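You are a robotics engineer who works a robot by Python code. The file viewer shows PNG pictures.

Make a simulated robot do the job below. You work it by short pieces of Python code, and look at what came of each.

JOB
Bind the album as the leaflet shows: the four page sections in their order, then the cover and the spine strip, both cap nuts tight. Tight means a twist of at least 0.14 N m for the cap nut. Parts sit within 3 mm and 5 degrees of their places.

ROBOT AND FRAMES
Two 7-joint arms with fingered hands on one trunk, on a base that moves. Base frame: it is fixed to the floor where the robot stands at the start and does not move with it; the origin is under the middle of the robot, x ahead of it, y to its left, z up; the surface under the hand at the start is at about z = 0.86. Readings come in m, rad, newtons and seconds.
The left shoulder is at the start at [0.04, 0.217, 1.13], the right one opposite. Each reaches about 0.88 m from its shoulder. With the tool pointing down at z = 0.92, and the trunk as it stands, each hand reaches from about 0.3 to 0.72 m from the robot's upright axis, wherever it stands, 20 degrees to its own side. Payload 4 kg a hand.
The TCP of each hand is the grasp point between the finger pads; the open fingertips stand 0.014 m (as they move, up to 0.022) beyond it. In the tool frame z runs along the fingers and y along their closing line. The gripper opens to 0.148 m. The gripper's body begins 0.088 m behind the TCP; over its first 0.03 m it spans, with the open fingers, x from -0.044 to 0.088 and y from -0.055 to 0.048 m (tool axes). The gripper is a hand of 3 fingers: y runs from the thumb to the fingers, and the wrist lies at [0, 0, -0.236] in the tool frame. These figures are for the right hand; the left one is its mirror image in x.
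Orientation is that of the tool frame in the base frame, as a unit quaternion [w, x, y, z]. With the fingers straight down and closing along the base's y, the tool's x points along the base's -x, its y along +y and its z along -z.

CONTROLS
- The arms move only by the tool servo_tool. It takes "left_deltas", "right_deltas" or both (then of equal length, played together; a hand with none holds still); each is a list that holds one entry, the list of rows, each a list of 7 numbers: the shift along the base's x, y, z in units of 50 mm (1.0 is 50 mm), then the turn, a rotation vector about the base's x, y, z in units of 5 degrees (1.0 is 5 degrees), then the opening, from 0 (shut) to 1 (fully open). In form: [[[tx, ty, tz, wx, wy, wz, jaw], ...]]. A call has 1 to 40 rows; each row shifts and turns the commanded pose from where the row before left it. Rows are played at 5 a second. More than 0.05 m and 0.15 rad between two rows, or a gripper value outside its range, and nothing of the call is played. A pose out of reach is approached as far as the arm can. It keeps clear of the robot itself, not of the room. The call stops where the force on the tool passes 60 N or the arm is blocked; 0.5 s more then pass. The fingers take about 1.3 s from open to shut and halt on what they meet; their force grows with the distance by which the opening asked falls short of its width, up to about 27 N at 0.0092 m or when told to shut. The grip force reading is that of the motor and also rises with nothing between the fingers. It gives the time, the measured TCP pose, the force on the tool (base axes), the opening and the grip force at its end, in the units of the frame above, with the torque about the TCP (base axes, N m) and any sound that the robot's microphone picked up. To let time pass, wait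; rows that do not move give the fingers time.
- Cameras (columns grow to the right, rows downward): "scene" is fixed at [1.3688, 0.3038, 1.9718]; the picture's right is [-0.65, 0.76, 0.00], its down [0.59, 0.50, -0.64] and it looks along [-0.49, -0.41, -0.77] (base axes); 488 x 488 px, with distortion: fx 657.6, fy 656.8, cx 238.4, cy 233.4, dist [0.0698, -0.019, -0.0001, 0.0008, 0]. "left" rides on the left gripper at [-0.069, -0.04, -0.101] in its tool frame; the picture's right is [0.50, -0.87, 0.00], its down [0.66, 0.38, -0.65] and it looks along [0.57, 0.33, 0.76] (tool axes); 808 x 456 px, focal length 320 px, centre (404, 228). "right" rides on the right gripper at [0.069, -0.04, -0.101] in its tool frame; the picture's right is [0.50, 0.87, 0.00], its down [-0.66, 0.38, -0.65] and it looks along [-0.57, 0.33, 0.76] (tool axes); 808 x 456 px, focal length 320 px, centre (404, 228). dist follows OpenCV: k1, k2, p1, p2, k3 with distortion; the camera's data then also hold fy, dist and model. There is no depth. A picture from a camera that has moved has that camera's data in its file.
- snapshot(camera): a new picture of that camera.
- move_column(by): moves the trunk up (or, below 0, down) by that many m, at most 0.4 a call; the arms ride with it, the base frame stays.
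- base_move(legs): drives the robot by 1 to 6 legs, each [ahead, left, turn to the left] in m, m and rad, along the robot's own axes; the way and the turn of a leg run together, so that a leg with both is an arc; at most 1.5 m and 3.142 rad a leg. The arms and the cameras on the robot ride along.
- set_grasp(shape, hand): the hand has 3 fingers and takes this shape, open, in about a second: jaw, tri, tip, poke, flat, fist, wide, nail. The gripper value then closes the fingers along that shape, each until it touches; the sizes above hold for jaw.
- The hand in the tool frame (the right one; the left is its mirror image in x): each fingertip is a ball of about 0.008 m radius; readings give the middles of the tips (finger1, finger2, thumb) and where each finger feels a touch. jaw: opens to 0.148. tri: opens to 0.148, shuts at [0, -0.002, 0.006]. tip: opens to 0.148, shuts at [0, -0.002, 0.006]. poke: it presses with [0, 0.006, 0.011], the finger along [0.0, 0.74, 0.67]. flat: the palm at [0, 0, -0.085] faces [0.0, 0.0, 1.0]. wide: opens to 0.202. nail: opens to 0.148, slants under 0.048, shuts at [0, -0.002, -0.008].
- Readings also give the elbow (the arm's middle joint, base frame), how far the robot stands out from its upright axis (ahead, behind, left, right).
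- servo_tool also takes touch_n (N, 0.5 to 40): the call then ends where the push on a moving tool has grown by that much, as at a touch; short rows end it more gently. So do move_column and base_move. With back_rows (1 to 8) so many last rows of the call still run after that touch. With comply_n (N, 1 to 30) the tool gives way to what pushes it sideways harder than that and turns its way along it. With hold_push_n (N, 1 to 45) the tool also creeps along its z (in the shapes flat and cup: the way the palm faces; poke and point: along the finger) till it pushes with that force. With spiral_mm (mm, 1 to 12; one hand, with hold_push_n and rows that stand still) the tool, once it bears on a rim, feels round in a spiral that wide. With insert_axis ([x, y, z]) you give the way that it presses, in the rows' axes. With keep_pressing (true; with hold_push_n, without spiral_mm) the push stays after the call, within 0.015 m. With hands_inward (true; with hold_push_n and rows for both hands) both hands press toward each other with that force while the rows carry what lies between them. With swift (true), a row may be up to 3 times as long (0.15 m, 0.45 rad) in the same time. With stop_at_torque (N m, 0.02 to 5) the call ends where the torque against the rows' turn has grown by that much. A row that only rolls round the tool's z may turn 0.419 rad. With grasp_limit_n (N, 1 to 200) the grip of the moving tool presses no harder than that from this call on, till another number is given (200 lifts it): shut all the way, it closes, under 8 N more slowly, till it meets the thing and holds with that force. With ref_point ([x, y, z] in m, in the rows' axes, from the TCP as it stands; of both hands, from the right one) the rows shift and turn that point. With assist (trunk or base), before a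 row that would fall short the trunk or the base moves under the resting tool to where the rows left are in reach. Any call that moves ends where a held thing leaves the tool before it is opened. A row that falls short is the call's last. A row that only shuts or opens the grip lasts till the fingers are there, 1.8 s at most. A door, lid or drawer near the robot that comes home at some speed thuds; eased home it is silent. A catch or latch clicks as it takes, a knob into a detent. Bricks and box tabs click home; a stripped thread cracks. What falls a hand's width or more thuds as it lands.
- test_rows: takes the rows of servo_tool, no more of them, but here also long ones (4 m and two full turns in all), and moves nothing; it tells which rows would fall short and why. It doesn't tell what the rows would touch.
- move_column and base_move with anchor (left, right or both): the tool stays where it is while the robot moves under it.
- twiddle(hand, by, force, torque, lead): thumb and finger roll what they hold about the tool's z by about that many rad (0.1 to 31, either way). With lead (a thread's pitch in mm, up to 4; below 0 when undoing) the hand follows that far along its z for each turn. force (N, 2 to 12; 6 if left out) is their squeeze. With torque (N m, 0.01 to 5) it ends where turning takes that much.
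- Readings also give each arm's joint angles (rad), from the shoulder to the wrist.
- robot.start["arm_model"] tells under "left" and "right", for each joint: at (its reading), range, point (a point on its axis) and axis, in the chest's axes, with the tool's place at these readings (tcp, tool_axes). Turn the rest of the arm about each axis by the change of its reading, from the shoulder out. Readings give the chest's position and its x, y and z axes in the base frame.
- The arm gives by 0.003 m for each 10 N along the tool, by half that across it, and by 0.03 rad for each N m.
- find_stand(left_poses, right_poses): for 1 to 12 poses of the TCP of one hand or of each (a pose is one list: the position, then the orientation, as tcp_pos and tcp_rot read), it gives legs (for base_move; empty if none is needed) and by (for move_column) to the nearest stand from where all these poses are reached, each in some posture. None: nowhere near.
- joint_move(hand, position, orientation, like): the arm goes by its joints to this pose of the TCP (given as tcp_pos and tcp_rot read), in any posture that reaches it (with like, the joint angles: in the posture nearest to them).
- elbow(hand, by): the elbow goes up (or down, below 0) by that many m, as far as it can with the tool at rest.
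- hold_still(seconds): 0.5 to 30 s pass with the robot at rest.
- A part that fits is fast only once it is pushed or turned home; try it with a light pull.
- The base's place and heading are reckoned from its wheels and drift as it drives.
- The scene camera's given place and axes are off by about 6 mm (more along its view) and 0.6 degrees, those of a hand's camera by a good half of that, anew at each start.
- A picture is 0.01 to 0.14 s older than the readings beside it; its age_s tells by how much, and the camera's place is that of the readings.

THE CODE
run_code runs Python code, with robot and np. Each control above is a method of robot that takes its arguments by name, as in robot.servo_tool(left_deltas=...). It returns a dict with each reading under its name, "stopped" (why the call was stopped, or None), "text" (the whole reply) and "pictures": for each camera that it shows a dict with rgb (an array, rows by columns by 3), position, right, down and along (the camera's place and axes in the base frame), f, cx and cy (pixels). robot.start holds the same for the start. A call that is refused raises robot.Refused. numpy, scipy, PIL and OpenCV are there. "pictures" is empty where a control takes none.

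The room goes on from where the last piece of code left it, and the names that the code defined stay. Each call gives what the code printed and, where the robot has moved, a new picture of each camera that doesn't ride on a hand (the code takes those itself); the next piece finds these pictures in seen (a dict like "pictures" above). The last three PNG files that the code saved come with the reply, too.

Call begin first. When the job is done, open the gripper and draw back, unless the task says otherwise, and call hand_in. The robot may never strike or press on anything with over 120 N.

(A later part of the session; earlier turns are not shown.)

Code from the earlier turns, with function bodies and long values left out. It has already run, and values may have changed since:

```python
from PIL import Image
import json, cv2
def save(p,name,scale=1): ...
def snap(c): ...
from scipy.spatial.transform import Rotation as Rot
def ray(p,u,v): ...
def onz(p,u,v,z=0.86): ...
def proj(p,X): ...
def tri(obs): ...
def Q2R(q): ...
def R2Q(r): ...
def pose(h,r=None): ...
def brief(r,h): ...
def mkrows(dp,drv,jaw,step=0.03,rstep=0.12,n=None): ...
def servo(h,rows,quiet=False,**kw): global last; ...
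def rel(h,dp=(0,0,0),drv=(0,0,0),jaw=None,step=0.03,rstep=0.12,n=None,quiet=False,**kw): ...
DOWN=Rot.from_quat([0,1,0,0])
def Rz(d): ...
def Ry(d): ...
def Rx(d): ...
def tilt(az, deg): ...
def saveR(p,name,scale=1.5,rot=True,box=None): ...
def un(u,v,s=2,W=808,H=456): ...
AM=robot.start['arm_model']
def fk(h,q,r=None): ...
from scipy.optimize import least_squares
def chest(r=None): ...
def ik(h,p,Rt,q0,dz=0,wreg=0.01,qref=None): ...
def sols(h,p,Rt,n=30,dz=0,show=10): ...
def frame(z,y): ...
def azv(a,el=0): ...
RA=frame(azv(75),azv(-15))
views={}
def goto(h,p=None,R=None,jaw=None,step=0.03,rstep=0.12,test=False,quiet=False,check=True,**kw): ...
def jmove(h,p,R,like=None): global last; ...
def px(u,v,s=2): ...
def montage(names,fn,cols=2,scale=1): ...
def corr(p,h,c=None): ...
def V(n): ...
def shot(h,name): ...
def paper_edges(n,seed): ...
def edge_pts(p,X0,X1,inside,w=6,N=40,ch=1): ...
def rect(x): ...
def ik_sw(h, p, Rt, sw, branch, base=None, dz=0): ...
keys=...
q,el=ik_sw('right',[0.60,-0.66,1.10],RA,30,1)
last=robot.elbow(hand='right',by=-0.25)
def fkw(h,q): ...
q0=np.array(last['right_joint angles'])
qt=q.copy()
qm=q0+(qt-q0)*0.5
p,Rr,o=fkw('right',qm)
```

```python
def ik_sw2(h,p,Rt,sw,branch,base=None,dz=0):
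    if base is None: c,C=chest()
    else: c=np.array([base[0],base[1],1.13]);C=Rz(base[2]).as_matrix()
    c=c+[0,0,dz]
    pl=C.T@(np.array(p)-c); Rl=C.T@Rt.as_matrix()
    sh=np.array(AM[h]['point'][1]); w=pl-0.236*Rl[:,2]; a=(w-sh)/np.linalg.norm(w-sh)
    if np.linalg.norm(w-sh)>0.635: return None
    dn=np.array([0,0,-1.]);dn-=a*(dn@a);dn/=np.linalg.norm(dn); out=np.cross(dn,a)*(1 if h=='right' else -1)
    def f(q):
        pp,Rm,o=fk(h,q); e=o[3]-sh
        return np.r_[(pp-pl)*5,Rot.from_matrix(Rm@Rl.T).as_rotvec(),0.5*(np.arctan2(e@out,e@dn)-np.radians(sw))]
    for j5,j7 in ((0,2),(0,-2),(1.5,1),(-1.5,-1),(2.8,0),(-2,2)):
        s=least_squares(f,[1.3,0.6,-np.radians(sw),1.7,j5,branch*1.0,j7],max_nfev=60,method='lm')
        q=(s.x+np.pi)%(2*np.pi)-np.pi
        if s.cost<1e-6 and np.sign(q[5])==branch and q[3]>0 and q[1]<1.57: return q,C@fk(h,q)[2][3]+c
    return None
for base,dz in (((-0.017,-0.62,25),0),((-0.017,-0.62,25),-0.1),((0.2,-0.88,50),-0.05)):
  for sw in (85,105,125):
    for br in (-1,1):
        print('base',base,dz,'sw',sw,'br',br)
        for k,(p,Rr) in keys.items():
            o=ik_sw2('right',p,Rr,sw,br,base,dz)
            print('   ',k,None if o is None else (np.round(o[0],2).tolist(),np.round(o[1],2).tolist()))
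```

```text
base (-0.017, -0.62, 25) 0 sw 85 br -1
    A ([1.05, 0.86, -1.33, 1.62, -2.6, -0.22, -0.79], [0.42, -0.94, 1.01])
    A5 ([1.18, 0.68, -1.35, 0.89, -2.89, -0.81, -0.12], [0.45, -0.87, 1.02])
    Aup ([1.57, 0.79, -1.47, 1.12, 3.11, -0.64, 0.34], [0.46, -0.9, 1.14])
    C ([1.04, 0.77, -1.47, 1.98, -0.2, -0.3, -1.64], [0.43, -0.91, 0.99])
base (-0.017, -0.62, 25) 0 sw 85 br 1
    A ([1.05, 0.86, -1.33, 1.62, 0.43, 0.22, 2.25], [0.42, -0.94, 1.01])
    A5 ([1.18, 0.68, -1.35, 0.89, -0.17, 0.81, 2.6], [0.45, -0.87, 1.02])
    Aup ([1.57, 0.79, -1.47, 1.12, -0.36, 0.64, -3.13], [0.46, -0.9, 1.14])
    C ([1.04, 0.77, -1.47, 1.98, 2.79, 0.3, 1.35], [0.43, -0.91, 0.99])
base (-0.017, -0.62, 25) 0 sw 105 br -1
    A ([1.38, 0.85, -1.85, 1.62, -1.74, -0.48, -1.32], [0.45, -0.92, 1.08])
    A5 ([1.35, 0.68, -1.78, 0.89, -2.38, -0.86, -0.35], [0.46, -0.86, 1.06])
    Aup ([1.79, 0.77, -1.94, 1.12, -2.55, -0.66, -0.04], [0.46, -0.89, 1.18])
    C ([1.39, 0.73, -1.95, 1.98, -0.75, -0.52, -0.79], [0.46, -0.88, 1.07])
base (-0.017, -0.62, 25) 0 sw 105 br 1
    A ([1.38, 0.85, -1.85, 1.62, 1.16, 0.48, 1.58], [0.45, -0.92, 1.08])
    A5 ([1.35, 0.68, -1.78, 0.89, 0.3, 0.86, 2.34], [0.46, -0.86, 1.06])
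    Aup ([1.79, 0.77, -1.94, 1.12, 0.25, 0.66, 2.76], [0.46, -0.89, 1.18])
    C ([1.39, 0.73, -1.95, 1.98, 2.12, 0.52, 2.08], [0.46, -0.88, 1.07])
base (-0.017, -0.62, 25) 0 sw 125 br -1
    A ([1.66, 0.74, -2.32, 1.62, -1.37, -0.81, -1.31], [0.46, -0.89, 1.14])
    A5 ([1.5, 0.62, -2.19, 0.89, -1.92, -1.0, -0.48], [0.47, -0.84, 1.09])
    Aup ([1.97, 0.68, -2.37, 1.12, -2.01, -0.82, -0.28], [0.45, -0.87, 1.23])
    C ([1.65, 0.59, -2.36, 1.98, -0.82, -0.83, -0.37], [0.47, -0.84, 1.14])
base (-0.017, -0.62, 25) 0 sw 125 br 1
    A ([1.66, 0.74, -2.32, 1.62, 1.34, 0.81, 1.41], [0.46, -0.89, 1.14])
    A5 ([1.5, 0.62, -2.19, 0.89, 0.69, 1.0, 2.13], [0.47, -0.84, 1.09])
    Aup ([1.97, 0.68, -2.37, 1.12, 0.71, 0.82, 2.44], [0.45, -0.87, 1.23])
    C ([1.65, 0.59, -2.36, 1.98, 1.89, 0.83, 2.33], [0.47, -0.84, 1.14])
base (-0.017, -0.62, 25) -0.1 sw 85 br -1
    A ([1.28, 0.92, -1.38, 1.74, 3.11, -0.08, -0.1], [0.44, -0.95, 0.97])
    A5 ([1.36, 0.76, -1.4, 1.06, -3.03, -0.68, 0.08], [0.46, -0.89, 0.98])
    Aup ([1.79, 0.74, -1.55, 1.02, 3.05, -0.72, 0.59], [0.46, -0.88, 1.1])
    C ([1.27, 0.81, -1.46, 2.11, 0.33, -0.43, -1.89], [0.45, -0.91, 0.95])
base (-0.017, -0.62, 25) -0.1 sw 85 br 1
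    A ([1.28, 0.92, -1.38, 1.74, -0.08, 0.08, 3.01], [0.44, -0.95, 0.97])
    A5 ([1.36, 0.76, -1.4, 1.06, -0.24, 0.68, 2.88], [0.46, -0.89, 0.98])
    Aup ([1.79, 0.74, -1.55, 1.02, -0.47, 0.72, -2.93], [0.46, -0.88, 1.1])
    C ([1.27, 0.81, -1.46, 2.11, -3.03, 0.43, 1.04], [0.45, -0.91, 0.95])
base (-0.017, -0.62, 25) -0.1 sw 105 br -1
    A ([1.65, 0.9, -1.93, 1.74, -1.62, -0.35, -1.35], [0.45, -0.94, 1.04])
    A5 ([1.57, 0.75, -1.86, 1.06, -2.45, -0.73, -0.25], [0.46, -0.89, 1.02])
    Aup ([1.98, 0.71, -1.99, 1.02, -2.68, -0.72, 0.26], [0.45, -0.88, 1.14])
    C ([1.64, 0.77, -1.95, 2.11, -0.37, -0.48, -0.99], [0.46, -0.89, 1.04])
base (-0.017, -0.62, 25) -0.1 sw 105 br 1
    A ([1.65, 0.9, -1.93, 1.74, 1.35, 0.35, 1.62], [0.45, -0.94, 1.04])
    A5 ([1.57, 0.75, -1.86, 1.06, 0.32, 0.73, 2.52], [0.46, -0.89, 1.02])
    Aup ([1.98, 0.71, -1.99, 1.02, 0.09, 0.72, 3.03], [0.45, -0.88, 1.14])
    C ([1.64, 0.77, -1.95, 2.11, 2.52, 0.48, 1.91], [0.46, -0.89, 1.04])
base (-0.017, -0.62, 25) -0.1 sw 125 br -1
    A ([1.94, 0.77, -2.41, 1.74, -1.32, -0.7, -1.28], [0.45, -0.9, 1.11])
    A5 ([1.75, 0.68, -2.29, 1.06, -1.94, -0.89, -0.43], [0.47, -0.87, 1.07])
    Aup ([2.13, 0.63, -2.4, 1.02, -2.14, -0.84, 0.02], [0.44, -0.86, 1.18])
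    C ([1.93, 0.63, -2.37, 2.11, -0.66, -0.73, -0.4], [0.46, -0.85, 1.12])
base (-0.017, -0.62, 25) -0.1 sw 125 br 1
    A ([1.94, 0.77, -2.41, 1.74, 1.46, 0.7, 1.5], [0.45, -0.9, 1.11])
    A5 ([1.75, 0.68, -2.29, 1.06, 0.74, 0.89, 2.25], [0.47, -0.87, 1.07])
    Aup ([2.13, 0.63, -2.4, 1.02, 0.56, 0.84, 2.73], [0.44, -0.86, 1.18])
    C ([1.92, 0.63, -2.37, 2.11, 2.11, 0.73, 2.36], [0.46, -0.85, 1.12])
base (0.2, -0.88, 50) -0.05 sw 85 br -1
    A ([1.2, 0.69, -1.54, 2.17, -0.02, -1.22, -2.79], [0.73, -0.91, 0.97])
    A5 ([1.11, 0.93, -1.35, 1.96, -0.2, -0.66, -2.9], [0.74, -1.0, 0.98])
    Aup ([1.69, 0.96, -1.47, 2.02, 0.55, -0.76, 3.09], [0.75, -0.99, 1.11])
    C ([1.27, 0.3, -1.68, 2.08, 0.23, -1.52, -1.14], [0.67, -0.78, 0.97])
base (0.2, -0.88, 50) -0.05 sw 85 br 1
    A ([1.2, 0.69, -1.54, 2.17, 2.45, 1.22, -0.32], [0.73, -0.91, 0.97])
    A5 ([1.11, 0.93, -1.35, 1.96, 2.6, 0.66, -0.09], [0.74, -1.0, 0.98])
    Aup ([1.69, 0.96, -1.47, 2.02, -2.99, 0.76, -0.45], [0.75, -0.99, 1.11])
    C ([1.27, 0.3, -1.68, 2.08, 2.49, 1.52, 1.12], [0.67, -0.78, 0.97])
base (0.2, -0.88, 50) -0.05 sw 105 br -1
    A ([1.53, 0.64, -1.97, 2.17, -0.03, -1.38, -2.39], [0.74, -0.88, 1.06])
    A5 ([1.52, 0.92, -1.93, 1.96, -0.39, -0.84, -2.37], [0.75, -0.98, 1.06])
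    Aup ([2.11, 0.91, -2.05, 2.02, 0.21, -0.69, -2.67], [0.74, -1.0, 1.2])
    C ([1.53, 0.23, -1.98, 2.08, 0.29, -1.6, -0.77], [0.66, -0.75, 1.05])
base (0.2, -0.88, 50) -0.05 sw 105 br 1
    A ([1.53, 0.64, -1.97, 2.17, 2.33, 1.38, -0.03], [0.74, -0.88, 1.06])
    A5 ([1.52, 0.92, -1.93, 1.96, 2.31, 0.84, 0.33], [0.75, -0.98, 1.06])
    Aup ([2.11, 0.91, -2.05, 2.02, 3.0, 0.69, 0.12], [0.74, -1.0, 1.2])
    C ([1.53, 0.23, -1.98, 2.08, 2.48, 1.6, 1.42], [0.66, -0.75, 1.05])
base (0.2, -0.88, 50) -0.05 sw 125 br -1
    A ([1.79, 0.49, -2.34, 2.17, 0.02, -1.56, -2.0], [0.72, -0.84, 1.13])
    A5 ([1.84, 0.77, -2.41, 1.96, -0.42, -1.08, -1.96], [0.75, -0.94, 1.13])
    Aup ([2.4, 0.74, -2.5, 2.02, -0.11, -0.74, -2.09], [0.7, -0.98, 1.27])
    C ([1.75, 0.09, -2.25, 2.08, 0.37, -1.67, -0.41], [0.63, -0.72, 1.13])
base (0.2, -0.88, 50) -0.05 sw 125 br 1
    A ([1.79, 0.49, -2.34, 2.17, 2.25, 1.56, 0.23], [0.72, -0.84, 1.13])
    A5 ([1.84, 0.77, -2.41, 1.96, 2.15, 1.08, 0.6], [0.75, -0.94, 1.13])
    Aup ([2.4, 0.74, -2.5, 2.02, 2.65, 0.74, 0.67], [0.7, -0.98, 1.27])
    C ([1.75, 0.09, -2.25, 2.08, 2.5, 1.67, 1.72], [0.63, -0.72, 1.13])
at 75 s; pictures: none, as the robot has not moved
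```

```python
pT=[0.62,-0.60,1.05]
qt,el=ik_sw2('right',pT,RA,110,-1); print(qt,el)
q0=np.array(last['right_joint angles'])
for t in np.linspace(0,1,9):
    p,Rr,o=fkw('right',q0+(qt-q0)*t); print(round(t,2),p,Rr.apply([0,0,1]),o[3])
```

```text
[ 2.2424  1.1334 -2.4271  1.8087 -2.1404 -0.5131 -0.5754] [ 0.3812 -1.0312  1.121 ]
0.0 [ 0.5958 -0.6605  1.1033] [0.2635 0.9647 0.0045] [ 0.3259 -1.0579  1.1797]
0.12 [ 0.6173 -0.7442  1.1044] [0.4236 0.903  0.0711] [ 0.286  -1.0991  1.1532]
0.25 [ 0.6277 -0.7965  1.0855] [0.5168 0.8441 0.1428] [ 0.265  -1.1243  1.1103]
0.38 [ 0.6347 -0.8073  1.057 ] [0.5466 0.8133 0.1996] [ 0.2661 -1.1317  1.0645]
0.5 [ 0.6396 -0.779   1.033 ] [0.5215 0.8206 0.2337] [ 0.2868 -1.1228  1.0293]
0.62 [ 0.6392 -0.7255  1.0221] [0.4529 0.8591 0.2384] [ 0.3195 -1.102   1.0153]
0.75 [ 0.632  -0.666   1.0241] [0.3617 0.9099 0.203 ] [ 0.3535 -1.0756  1.0275]
0.88 [ 0.6226 -0.6193  1.034 ] [0.2826 0.9516 0.1204] [ 0.3773 -1.0501  1.0649]
1.0 [ 0.62 -0.6   1.05] [ 0.2588  0.9659 -0.    ] [ 0.3812 -1.0312  1.121 ]
at 75 s; pictures: none, as the robot has not moved
```

```python
pT=[0.64,-0.65,1.05]
qt,el=ik_sw2('right',pT,RA,103,-1); print(qt,el)
jmove('right',pT,RA,like=qt)
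```

```text
[ 2.1541  1.2447 -2.2785  1.6941 -2.5293 -0.6108 -0.1817] [ 0.3675 -1.0555  1.0915]
right t 80.9 pos [0.6407, -0.6496, 1.0493] q [-0.433, 0.559, 0.431, 0.56] F [-0.3, 0.2, -0.1] T [-0.03, -0.04, 0.01] w 0.148 gf 0.1 stop None
[2.121, 1.267, -2.215, 1.714, -2.587, -0.59, -0.147] [0.3663, -1.0579, 1.0848]
at 81 s; pictures: scene
```

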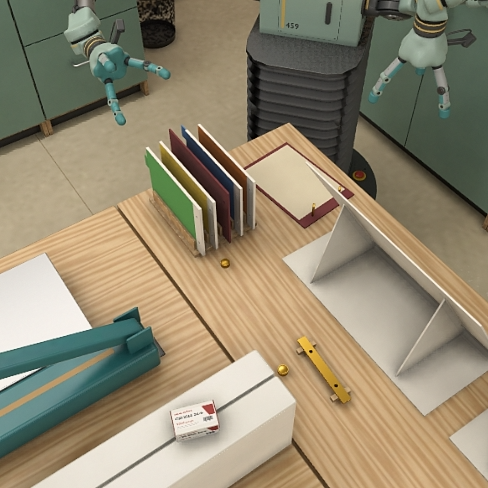

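```python
def J(h='right'): print(last[h+'_joint angles'],last[h+'_elbow'],'tips',last[h+'_fingertips'])
goto('right',[0.59,-0.58,1.0],RA,jaw=0.2); J()
last=robot.move_column(by=0.08,anchor='both'); brief(last,'right'); J(); print(last['chest position'])
last=robot.elbow(hand='right',by=0.04); J()
goto('left',[0.40,-0.42,1.06],tilt(-30,20)*Rz(170)*DOWN); J('left')
shot('left','g1'); shot('right','g2')
saveR(views['g1'],'a.png',2,rot=True);saveR(views['g2'],'b.png',2,rot=False)
```

```text
right t 82.2 pos [0.5889, -0.5828, 1.0033] q [-0.428, 0.564, 0.431, 0.56] F [-0.1, 0.6, 0.8] T [-0.02, 0.02, 0.02] w 0.0867 gf 0.1 stop None
[1.747, 1.253, -1.873, 1.972, -2.361, -0.243, -0.675] [0.384, -1.0481, 1.0472] tips [[0.0403, 0.0235, 0.0063], [-0.0399, 0.023, 0.0057], [0.0002, -0.053, 0.0061]]
right t 84.1 pos [0.5891, -0.583, 1.0029] q [-0.427, 0.564, 0.43, 0.561] F [0.8, -1.0, -0.4] T [0.01, 0.03, 0.02] w 0.0302 gf 0.0 stop None
[1.438, 1.23, -1.747, 1.922, -2.173, -0.351, -0.967] [0.385, -1.0434, 1.0837] tips [[0.0194, 0.011, 0.0054], [-0.0202, 0.0109, 0.006], [0.0001, -0.0229, 0.0055]]
[-0.0114, -0.622, 1.1096]
[1.703, 1.19, -2.112, 1.918, -1.873, -0.49, -1.15] [0.3944, -1.0339, 1.1204] tips [[0.0194, 0.011, 0.0054], [-0.0202, 0.0109, 0.006], [0.0001, -0.0229, 0.0055]]
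left t 88.1 pos [0.3984, -0.4242, 1.0595] q [0.071, 0.981, -0.084, 0.157] F [0.4, -0.5, -0.7] T [-0.01, -0.02, 0.01] w 0.1476 gf 0.2 stop None
[1.799, 0.415, -1.304, 1.895, -2.042, 1.874, 1.892] [0.18, -0.1611, 1.201] tips [[-0.0717, 0.0412, 0.0057], [0.0711, 0.0405, 0.0058], [0.0003, -0.0822, 0.0063]]
at 88 s; pictures: scene, a.png, b.png
```

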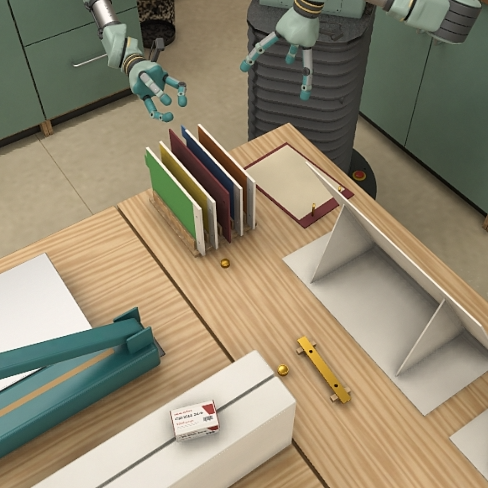

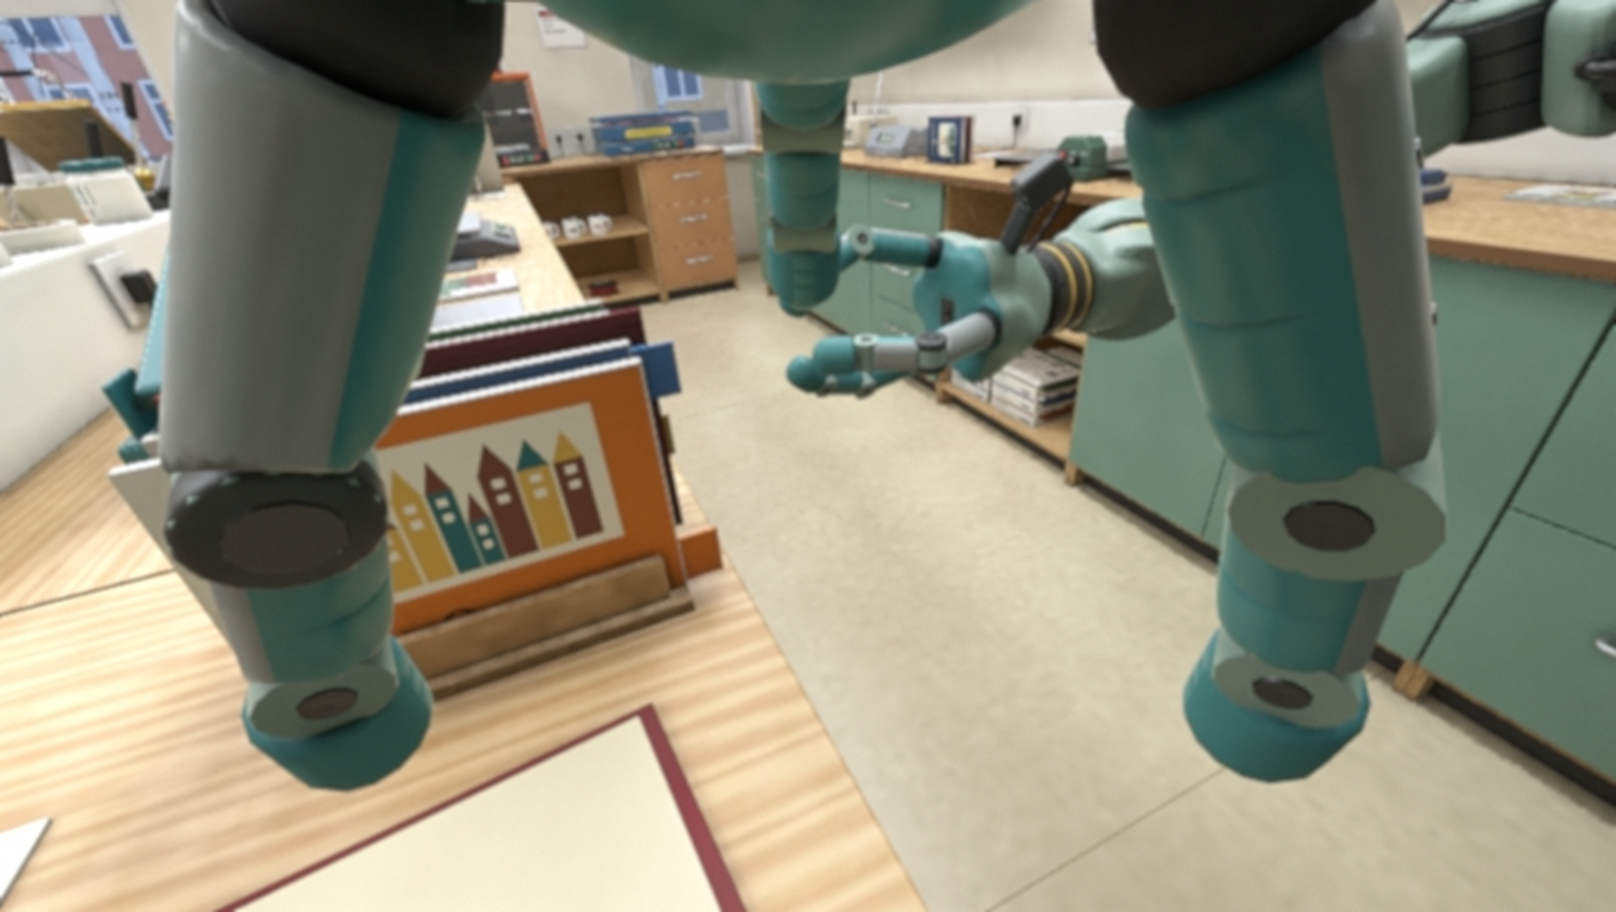

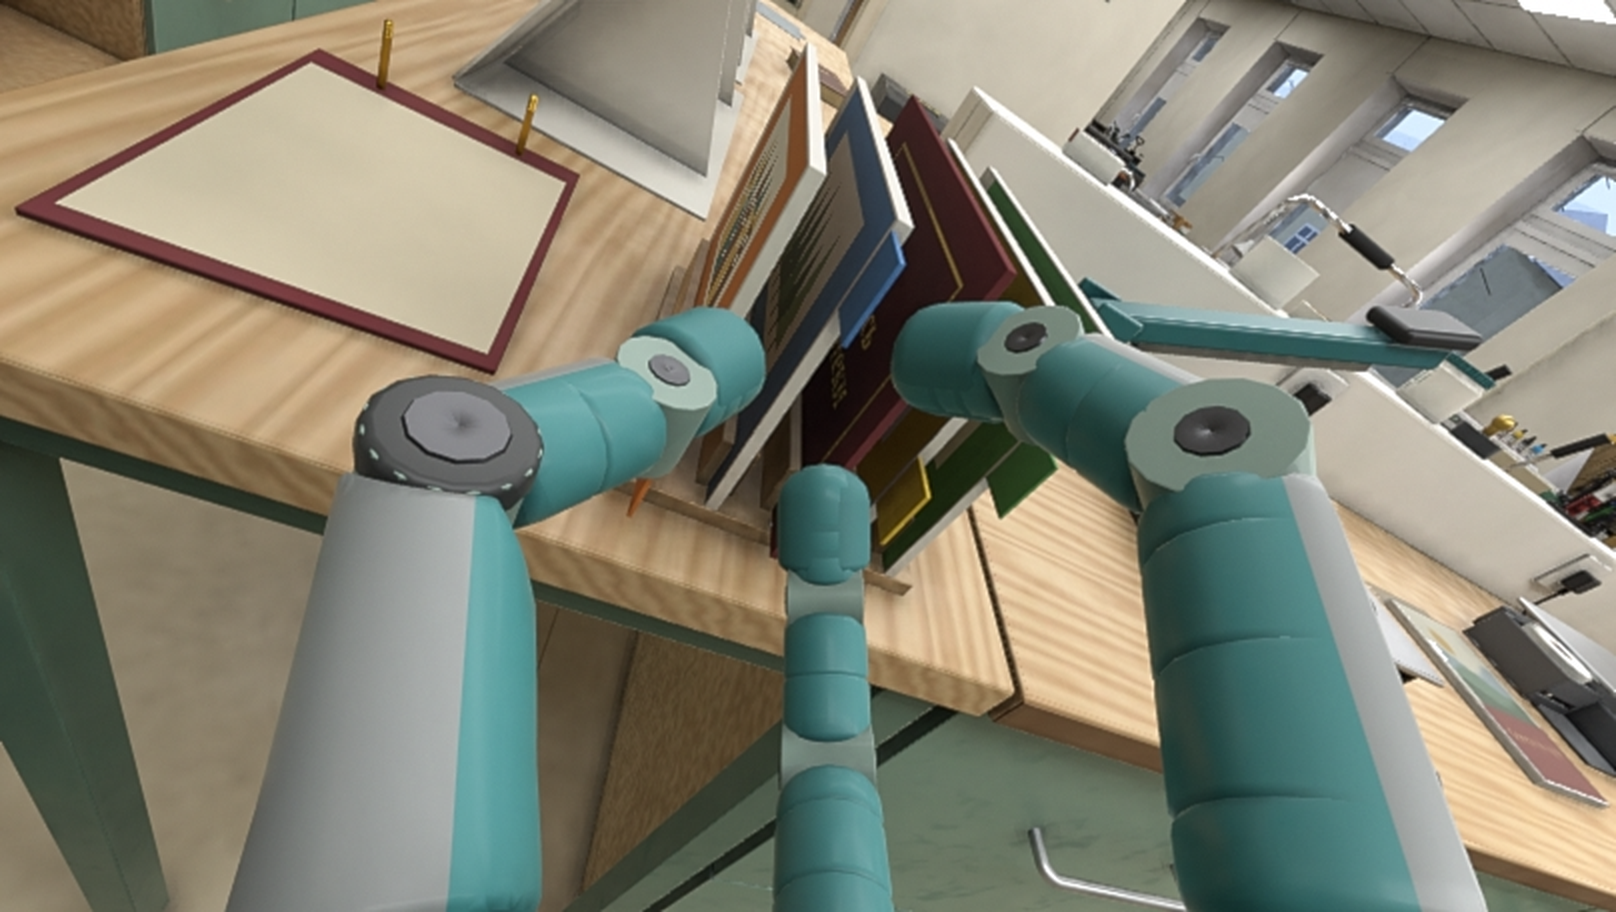

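```python
G=V('g2'); tp,tR=views['g2']['tcp']
def intool(p,u,v,x=0.008,tcp=None):
    tp,tR=tcp or p['tcp']; o,d=ray(p,u,v); o=tR.inv().apply(o-tp); d=tR.inv().apply(d); return o+d*(x-o[0])/d[0]
print('distal',intool(G,*px(668,370)),'mid',intool(G,*px(458,425),0.01),'tip',intool(G,*px(722,350),0))
print('outer distal',intool(G,*px(618,345)),'outer mid',intool(G,*px(355,440),0.01))
G1=V('g1')
def pu(u,v): return px(1615-u,911-v)
E=V('e');A=V('a');D=V('d');F=V('f1');E4=V('e4')
pts={'o_top_near_front':[(G,*px(808,167)),(G1,*pu(638,365)),(E,*px(531,857))],
'o_top_near_back':[(G,*px(827,175)),(G1,*pu(640,359))],
'o_top_far_front':[(G,*px(806,46)),(E,*px(955,809))],
'b_top_near_front':[(G,*px(897,219)),(G1,*pu(629,347))],
'b_top_near':[(A,*px(696,525)),(D,*px(742,347)),(G,*px(905,222))],
'c_top_near':[(A,*px(632,541)),(D,*px(793,372)),(G,*px(1012,271)),(G1,*pu(639,310))],
'y_top_near':[(A,*px(605,561)),(D,*px(830,391))],'g_top_near':[(A,*px(564,578)),(D,*px(870,409))],
'g_top_far':[(A,*px(748,722)),(D,*px(853,271)),(G,*px(990,170))],'y_top_far':[(A,*px(782,713)),(D,*px(823,256)),(G,*px(950,143))],
'c_top_far':[(D,*px(795,230)),(G,*px(913,96))],'b_top_far':[(D,*px(757,221)),(G,*px(860,79))],
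'o_hole_lo':[(E,*px(899,603)),(E4,455,1202-912)],'o_hole_hi':[(E,*px(919,739)),(E4,470,1277-912)],
'post_near_base':[(G,*px(382,85)),(E,*px(901,207)),(E4,526,1003-912)],'post_near_tip':[(G,*px(389,22)),(E,*px(912,246)),(E4,544,1040-912)],
'post_far_base':[(G,*px(520,152)),(E,*px(946,362)),(E4,515,1088-912)],'post_far_tip':[(G,*px(534,97)),(E,*px(958,409)),(E4,524,1122-912)],
'rackwall_top':[(G1,*pu(662,558)),(E,*px(604,645))],'o_bot_near':[(G1,*pu(684,585)),(F,471,311)],'nut1':[(E,*px(987,629)),(E4,482,1201-912),(V('e5'),1400-808,1100-912)]}
PT={}
for n,o in pts.items(): PT[n],e=tri(o); print(n,PT[n],e)
```

```text
distal [ 0.008  -0.033  -0.0113] mid [ 0.01   -0.0533 -0.0403] tip [ 0.     -0.0228  0.0143]
outer distal [ 0.008  -0.0413 -0.0106] outer mid [ 0.01   -0.0603 -0.0471]
o_top_near_front [ 0.6049 -0.481   1.017 ] [0.0006, 0.0013, 0.0009]
o_top_near_back [ 0.61   -0.4842  1.0177] [0.0011, 0.0011]
o_top_far_front [ 0.6604 -0.2781  1.0166] [0.0006, 0.0006]
b_top_near_front [ 0.635  -0.49    1.0168] [0.0013, 0.0013]
b_top_near [ 0.6396 -0.4893  1.0169] [0.0005, 0.0016, 0.0012]
c_top_near [ 0.6658 -0.5124  1.0254] [0.0021, 0.0014, 0.0007, 0.0013]
y_top_near [ 0.7048 -0.5032  1.0126] [0.0005, 0.0005]
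g_top_near [ 0.7344 -0.5116  1.0136] [0.0005, 0.0005]
g_top_far [ 0.7874 -0.3084  1.0151] [0.0008, 0.0006, 0.0005]
y_top_far [ 0.7575 -0.3002  1.0147] [0.0007, 0.0013, 0.0009]
c_top_far [ 0.7195 -0.3027  1.026 ] [0.0008, 0.0008]
b_top_far [ 0.6862 -0.3026  1.0196] [0.0001, 0.0001]
o_hole_lo [ 0.6539 -0.2886  0.9067] [0.0005, 0.0005]
o_hole_hi [ 0.6586 -0.2895  0.9835] [0.0001, 0.0001]
post_near_base [ 0.4649 -0.1942  0.8669] [0.001, 0.0015, 0.0006]
post_near_tip [ 0.465  -0.195   0.9035] [0.0008, 0.0009, 0.0003]
post_far_base [ 0.544  -0.2063  0.8659] [0.0007, 0.0013, 0.0007]
post_far_tip [ 0.5437 -0.2084  0.9027] [0.0013, 0.0009, 0.001]
rackwall_top [ 0.6055 -0.4705  0.8991] [0.0011, 0.0011]
o_bot_near [ 0.61   -0.4794  0.8818] [0.0111, 0.0111]
nut1 [ 0.7692 -0.2672  0.8661] [0.0015, 0.0005, 0.0018]
at 88 s; pictures: none, as the robot has not moved
```

```python
UR=azv(74.7);NR=azv(-15.3);Z=np.array([0,0,1.])
RA=frame(UR,NR)
def rk(n,u,z): return NR*n+UR*u+Z*z
def tork(p): return np.array([p@NR,p@UR,p[2]])
goto('right',rk(0.716,-0.345,0.942),RA,jaw=0.15); J()
rel('right',n=3); J()
print(tork(pose('right')[0]))
G=shot('right','h1');G1=shot('left','h2')
def overlay(p,fn,pts=(),lines=(),scale=3,box=None,rot=False):
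    im=p['rgb']; x0,y0=0,0
    if box: x0,y0,x1,y1=box; im=im[y0:y1,x0:x1]
    im=cv2.resize(im,None,fx=scale,fy=scale,interpolation=cv2.INTER_CUBIC).copy()
    f=lambda X: tuple(np.round(((proj(p,X)[0]-[x0,y0])+0.5)*scale-0.5).astype(int).tolist())
    for X in pts: cv2.drawMarker(im,f(X),(255,0,0),cv2.MARKER_CROSS,9,1)
    for a,b in lines: cv2.line(im,f(a),f(b),(0,255,255),1)
    im=Image.fromarray(im)
    (im.rotate(180) if rot else im).save(fn)
def tips(h='right'):
    p,Rr=pose(h); return [p+Rr.apply(t) for t in last[h+'_fingertips']]
ln=[(rk(n,-0.3053,0.868),rk(n,-0.3053,1.016)) for n in (0.710,0.716)]
overlay(G,'a.png',tips(),ln,scale=3,box=(200,0,660,400));overlay(G1,'b.png',tips(),ln,scale=4,box=(280,130,620,360),rot=True)
```

```text
right t 89.5 pos [0.599, -0.5218, 0.9452] q [-0.429, 0.561, 0.43, 0.563] F [-0.2, 0.6, 0.2] T [0.02, 0.01, -0.01] w 0.022 gf 0.1 stop None
[1.464, 0.995, -1.99, 1.775, -1.674, -0.564, -1.372] [0.434, -0.9713, 1.0821] tips [[0.0156, 0.0086, 0.0055], [-0.0164, 0.0099, 0.0062], [0.0002, -0.0189, 0.0061]]
right t 90.2 pos [0.599, -0.5217, 0.9451] q [-0.429, 0.561, 0.431, 0.562] F [0.0, -0.1, 0.0] T [-0.02, 0.0, 0.02] w 0.0216 gf 0.1 stop None
[1.464, 0.995, -1.99, 1.775, -1.674, -0.564, -1.374] [0.434, -0.9713, 1.0821] tips [[0.0158, 0.0095, 0.0063], [-0.0169, 0.0098, 0.0059], [0.0002, -0.0189, 0.0061]]
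[ 0.7154 -0.3451  0.9451]
at 90 s; pictures: scene, a.png, b.png
```

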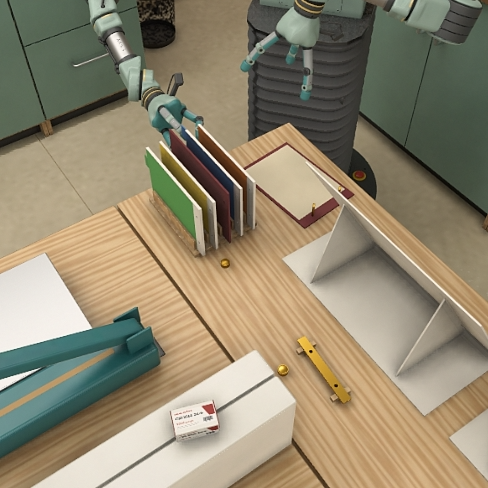

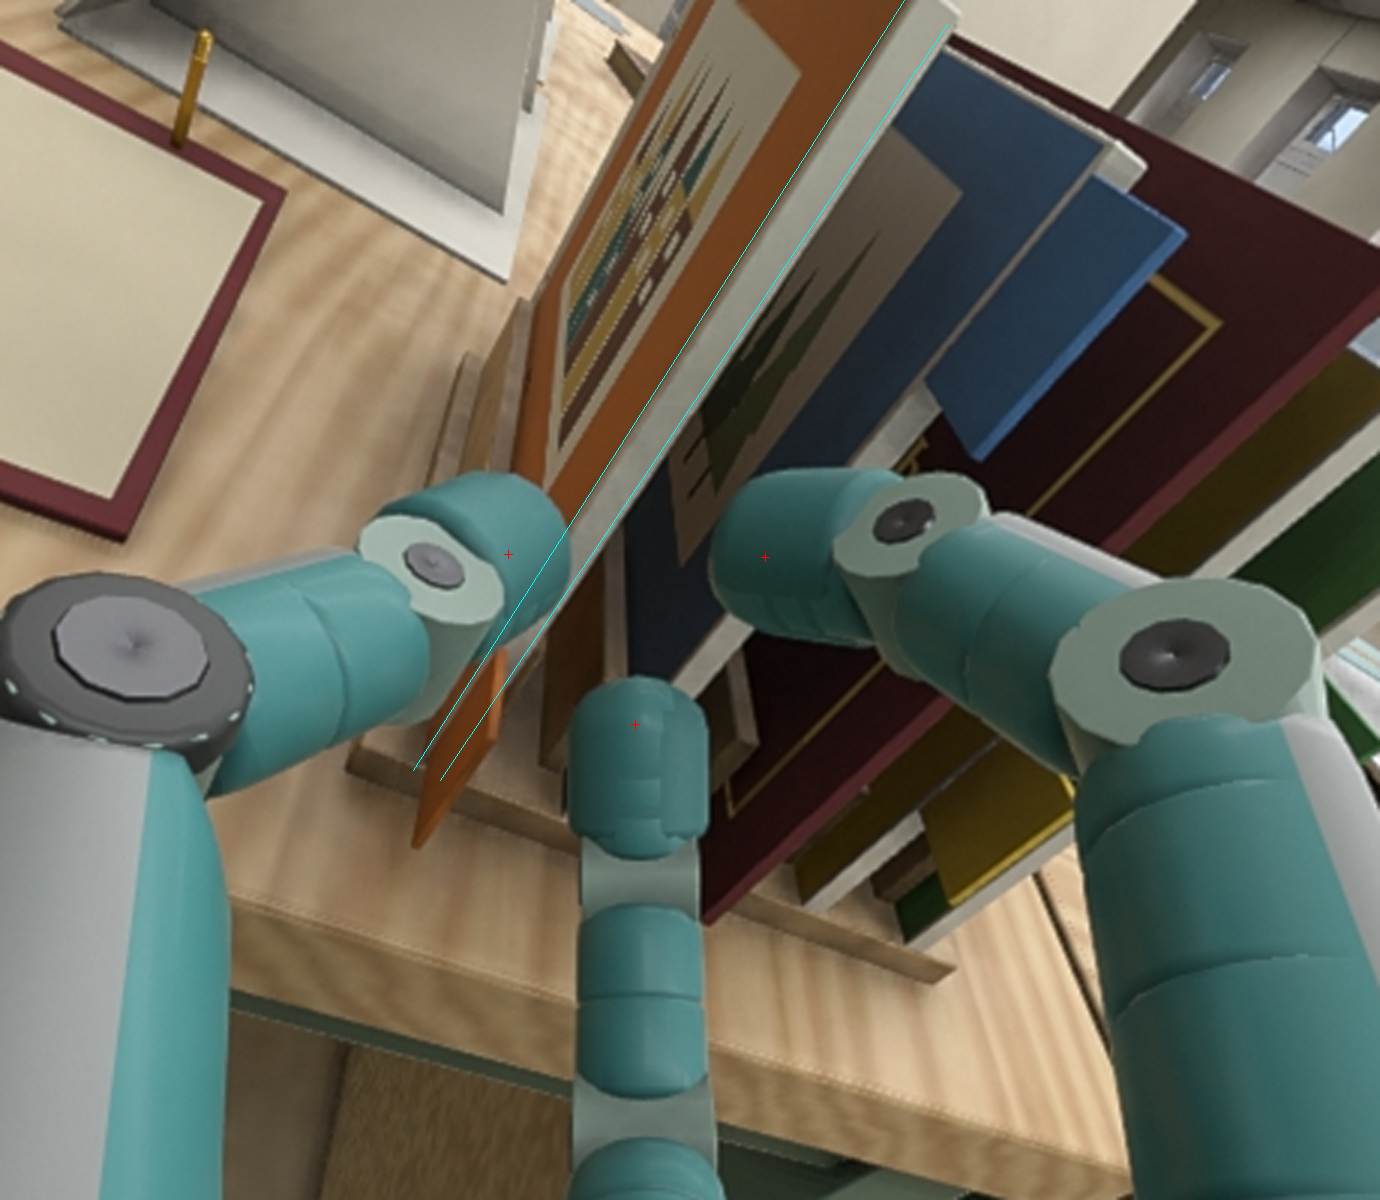

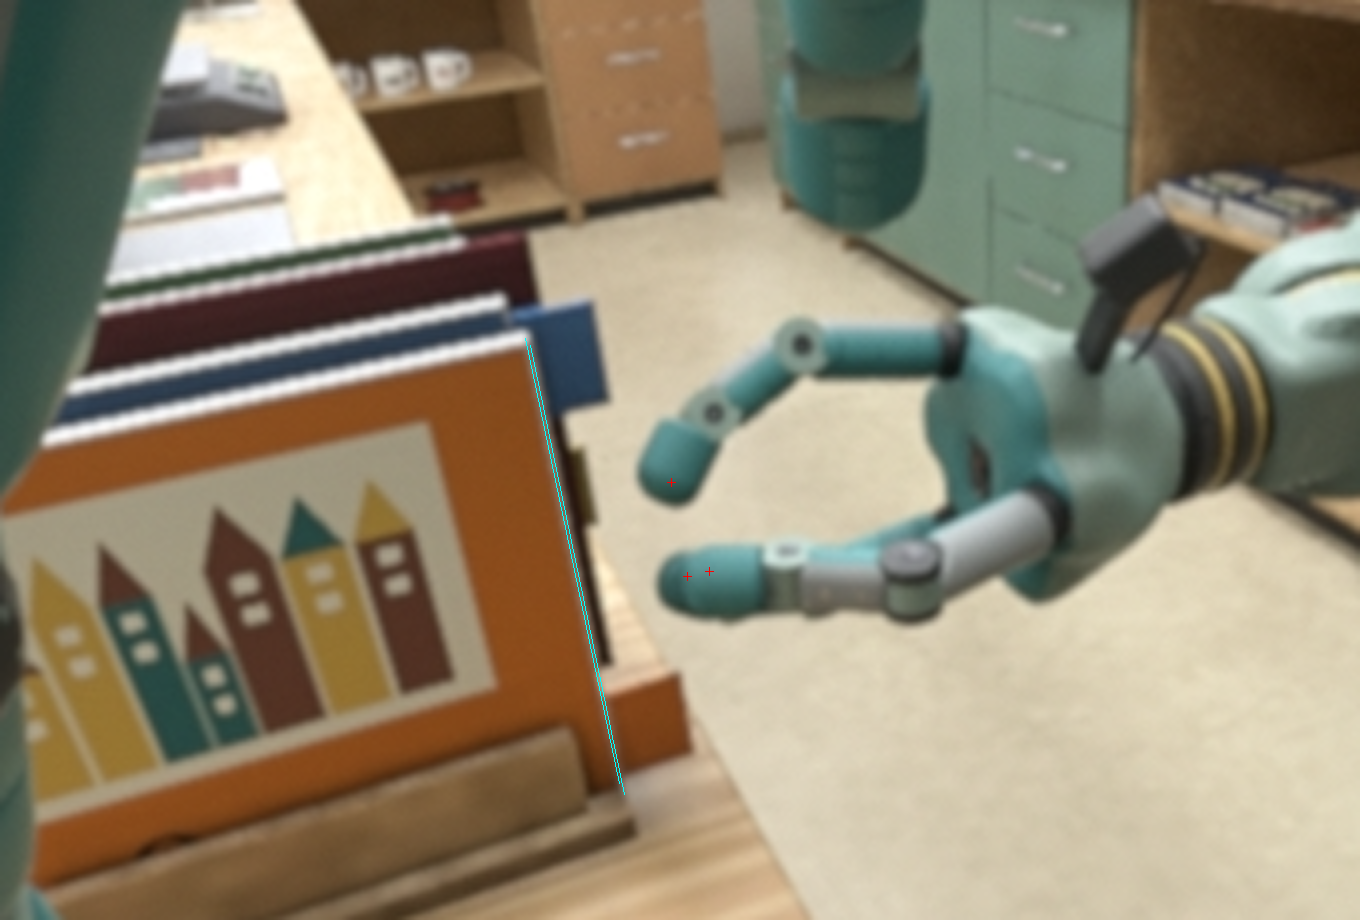

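```python
goto('right',rk(0.7165,-0.325,0.938),RA)
goto('right',rk(0.7165,-0.297,0.938),RA,step=0.005,touch_n=2)
print(tork(pose('right')[0])); print([l for l in last['text'].split('\n') if 'touch' in l or 'sound' in l])
G=shot('right','h3');G1=shot('left','h4')
overlay(G,'a.png',tips(),ln,scale=3,box=(200,0,660,400));overlay(G1,'b.png',tips(),ln,scale=4,box=(280,130,620,360),rot=True)
```

```text
right t 91.0 pos [0.6045, -0.5026, 0.9394] q [-0.43, 0.563, 0.425, 0.564] F [0.6, 0.1, -0.6] T [-0.03, 0.02, 0.03] w 0.0216 gf 0.0 stop None
right t 92.8 pos [0.6139, -0.4754, 0.936] q [-0.431, 0.562, 0.429, 0.561] F [-1.1, -0.5, 0.7] T [0.01, 0.04, -0.01] w 0.0214 gf 0.1 stop None
[ 0.7176 -0.2966  0.936 ]
['right_touch: [-, [-0.0308, 0.025, -0.0051], -]']
at 93 s; pictures: scene, a.png, b.png
```

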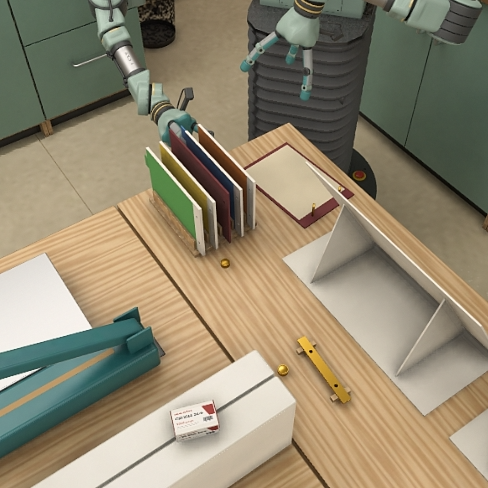

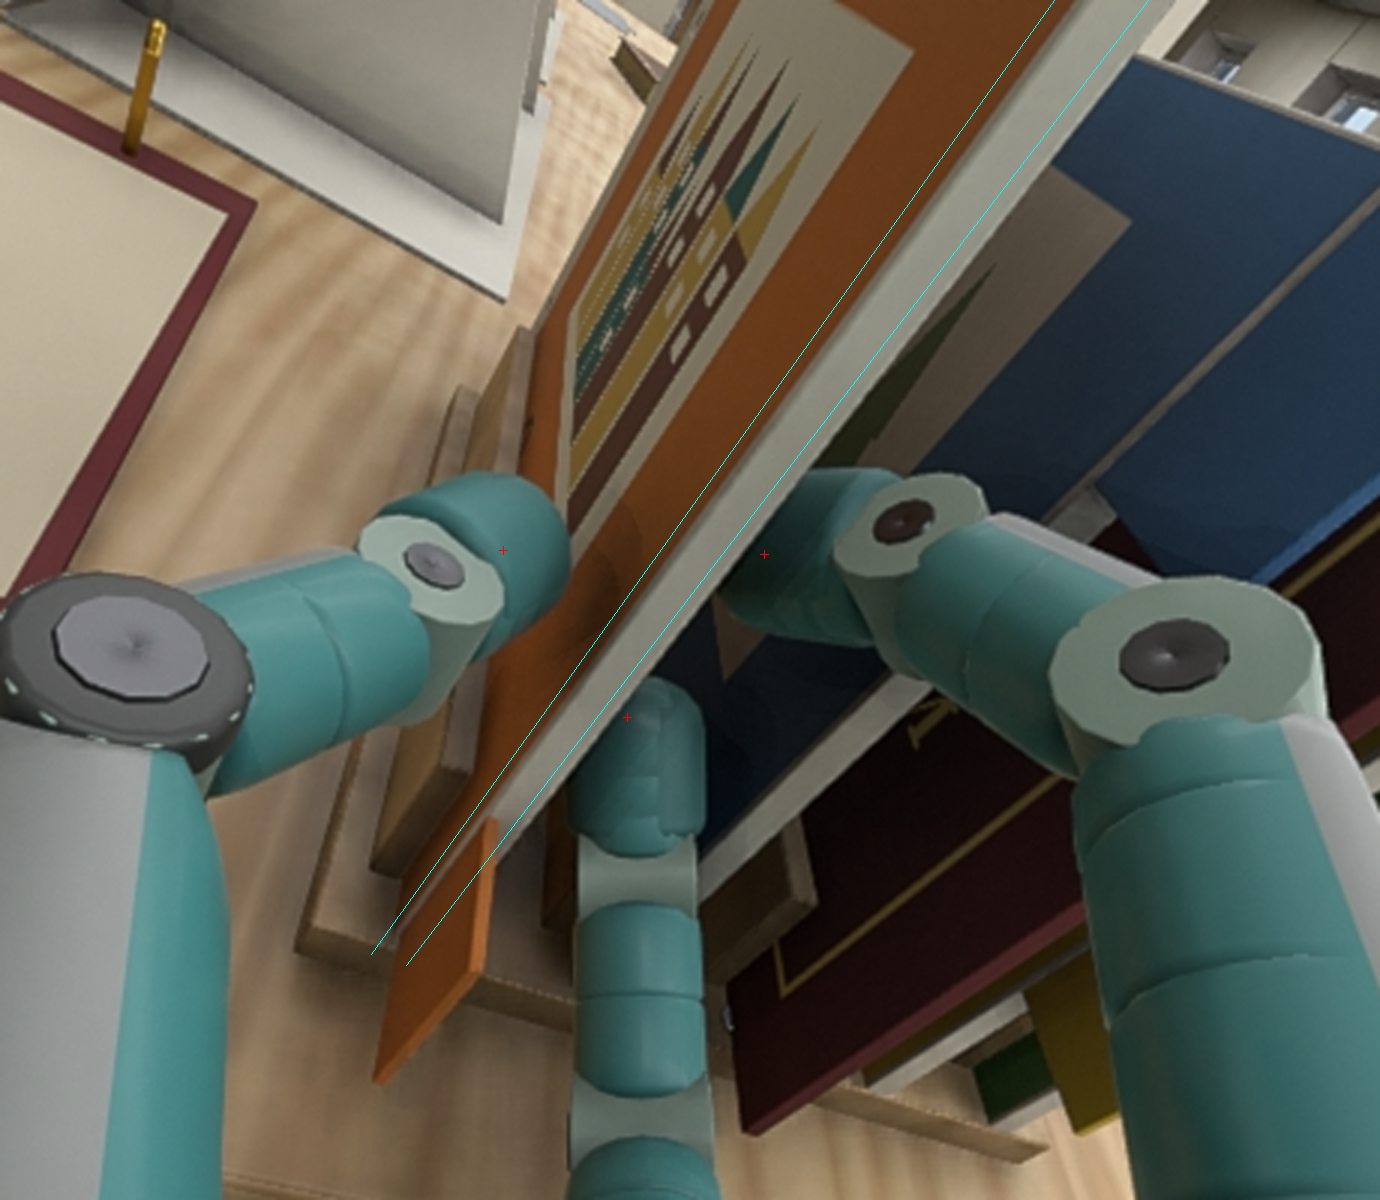

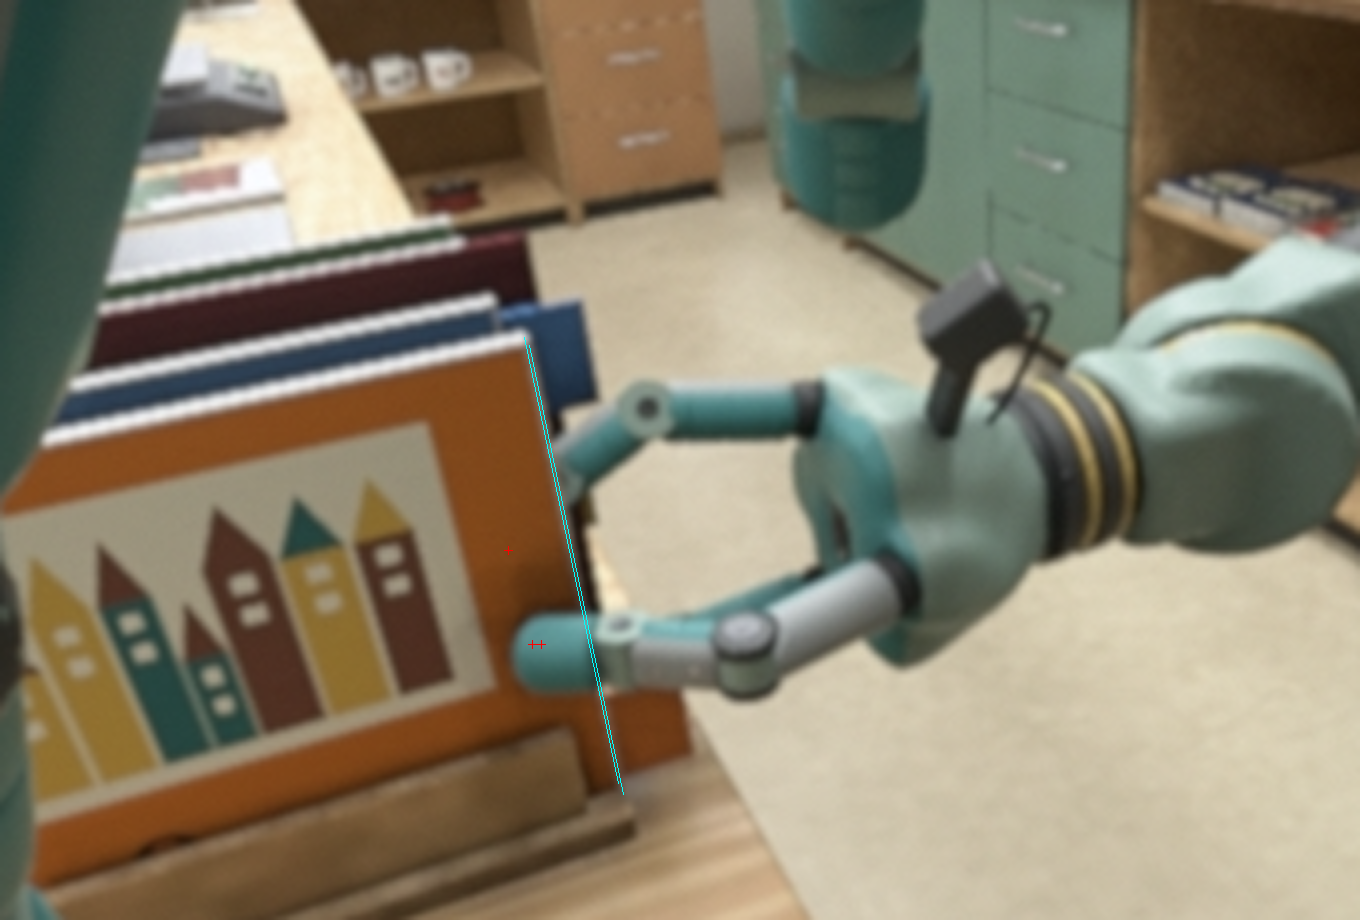

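```python
def extra(): print([l for l in last['text'].split('\n') if any(k in l for k in ('touch','sound','heard','mean','stopp','short','slid','left the'))])
rel('right',jaw=0.0,n=1); extra(); J()
rel('right',n=2); extra()
goto('right',pose('right')[0]-UR*0.05,step=0.006,touch_n=8); extra(); J()
G=shot('right','h3');G1=shot('left','h4')
overlay(G,'a.png',tips(),scale=2);overlay(G1,'b.png',tips(),scale=3,box=(180,100,680,400),rot=True)
```

```text
right t 94.0 pos [0.6144, -0.4758, 0.9365] q [-0.431, 0.56, 0.43, 0.562] F [-0.1, -0.1, 0.7] T [-0.03, 0.02, 0.02] w 0.005 gf 27.4 stop None
['left_mean force: [-0.04, -0.15, 0.07]', 'right_mean force: [-0.19, 0.2, 0.09]', 'right_touch: [[0.0025, 0.0006, 0.005], -, [-0.0004, -0.0074, 0.0057]]']
[1.426, 0.866, -1.944, 1.66, -1.634, -0.55, -1.389] [0.4535, -0.932, 1.0683] tips [[0.0044, 0.0042, 0.0048], [-0.006, 0.0034, 0.0051], [-0.0001, -0.013, 0.006]]
right t 94.7 pos [0.6142, -0.4757, 0.9364] q [-0.43, 0.561, 0.429, 0.562] F [0.4, 0.0, 0.2] T [-0.01, 0.01, 0.02] w 0.0056 gf 27.2 stop None
['left_mean force: [0.06, -0.05, -0.29]', 'right_mean force: [-0.52, 0.57, 0.33]', 'right_touch: [-, -, [0.0002, -0.0071, 0.0045]]']
right t 97.2 pos [0.5999, -0.5239, 0.9333] q [-0.431, 0.561, 0.43, 0.561] F [0.6, 0.8, 0.8] T [-0.01, 0.01, -0.02] w 0.0055 gf 27.1 stop None
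['right_touch: [-, -, [-0.0008, -0.0063, 0.0051]]']
[1.433, 0.995, -1.976, 1.758, -1.707, -0.578, -1.344] [0.4341, -0.9729, 1.0754] tips [[0.0044, 0.0042, 0.0048], [-0.0058, 0.0041, 0.0044], [-0.0003, -0.0113, 0.0048]]
at 97 s; pictures: scene, a.png, b.png
```

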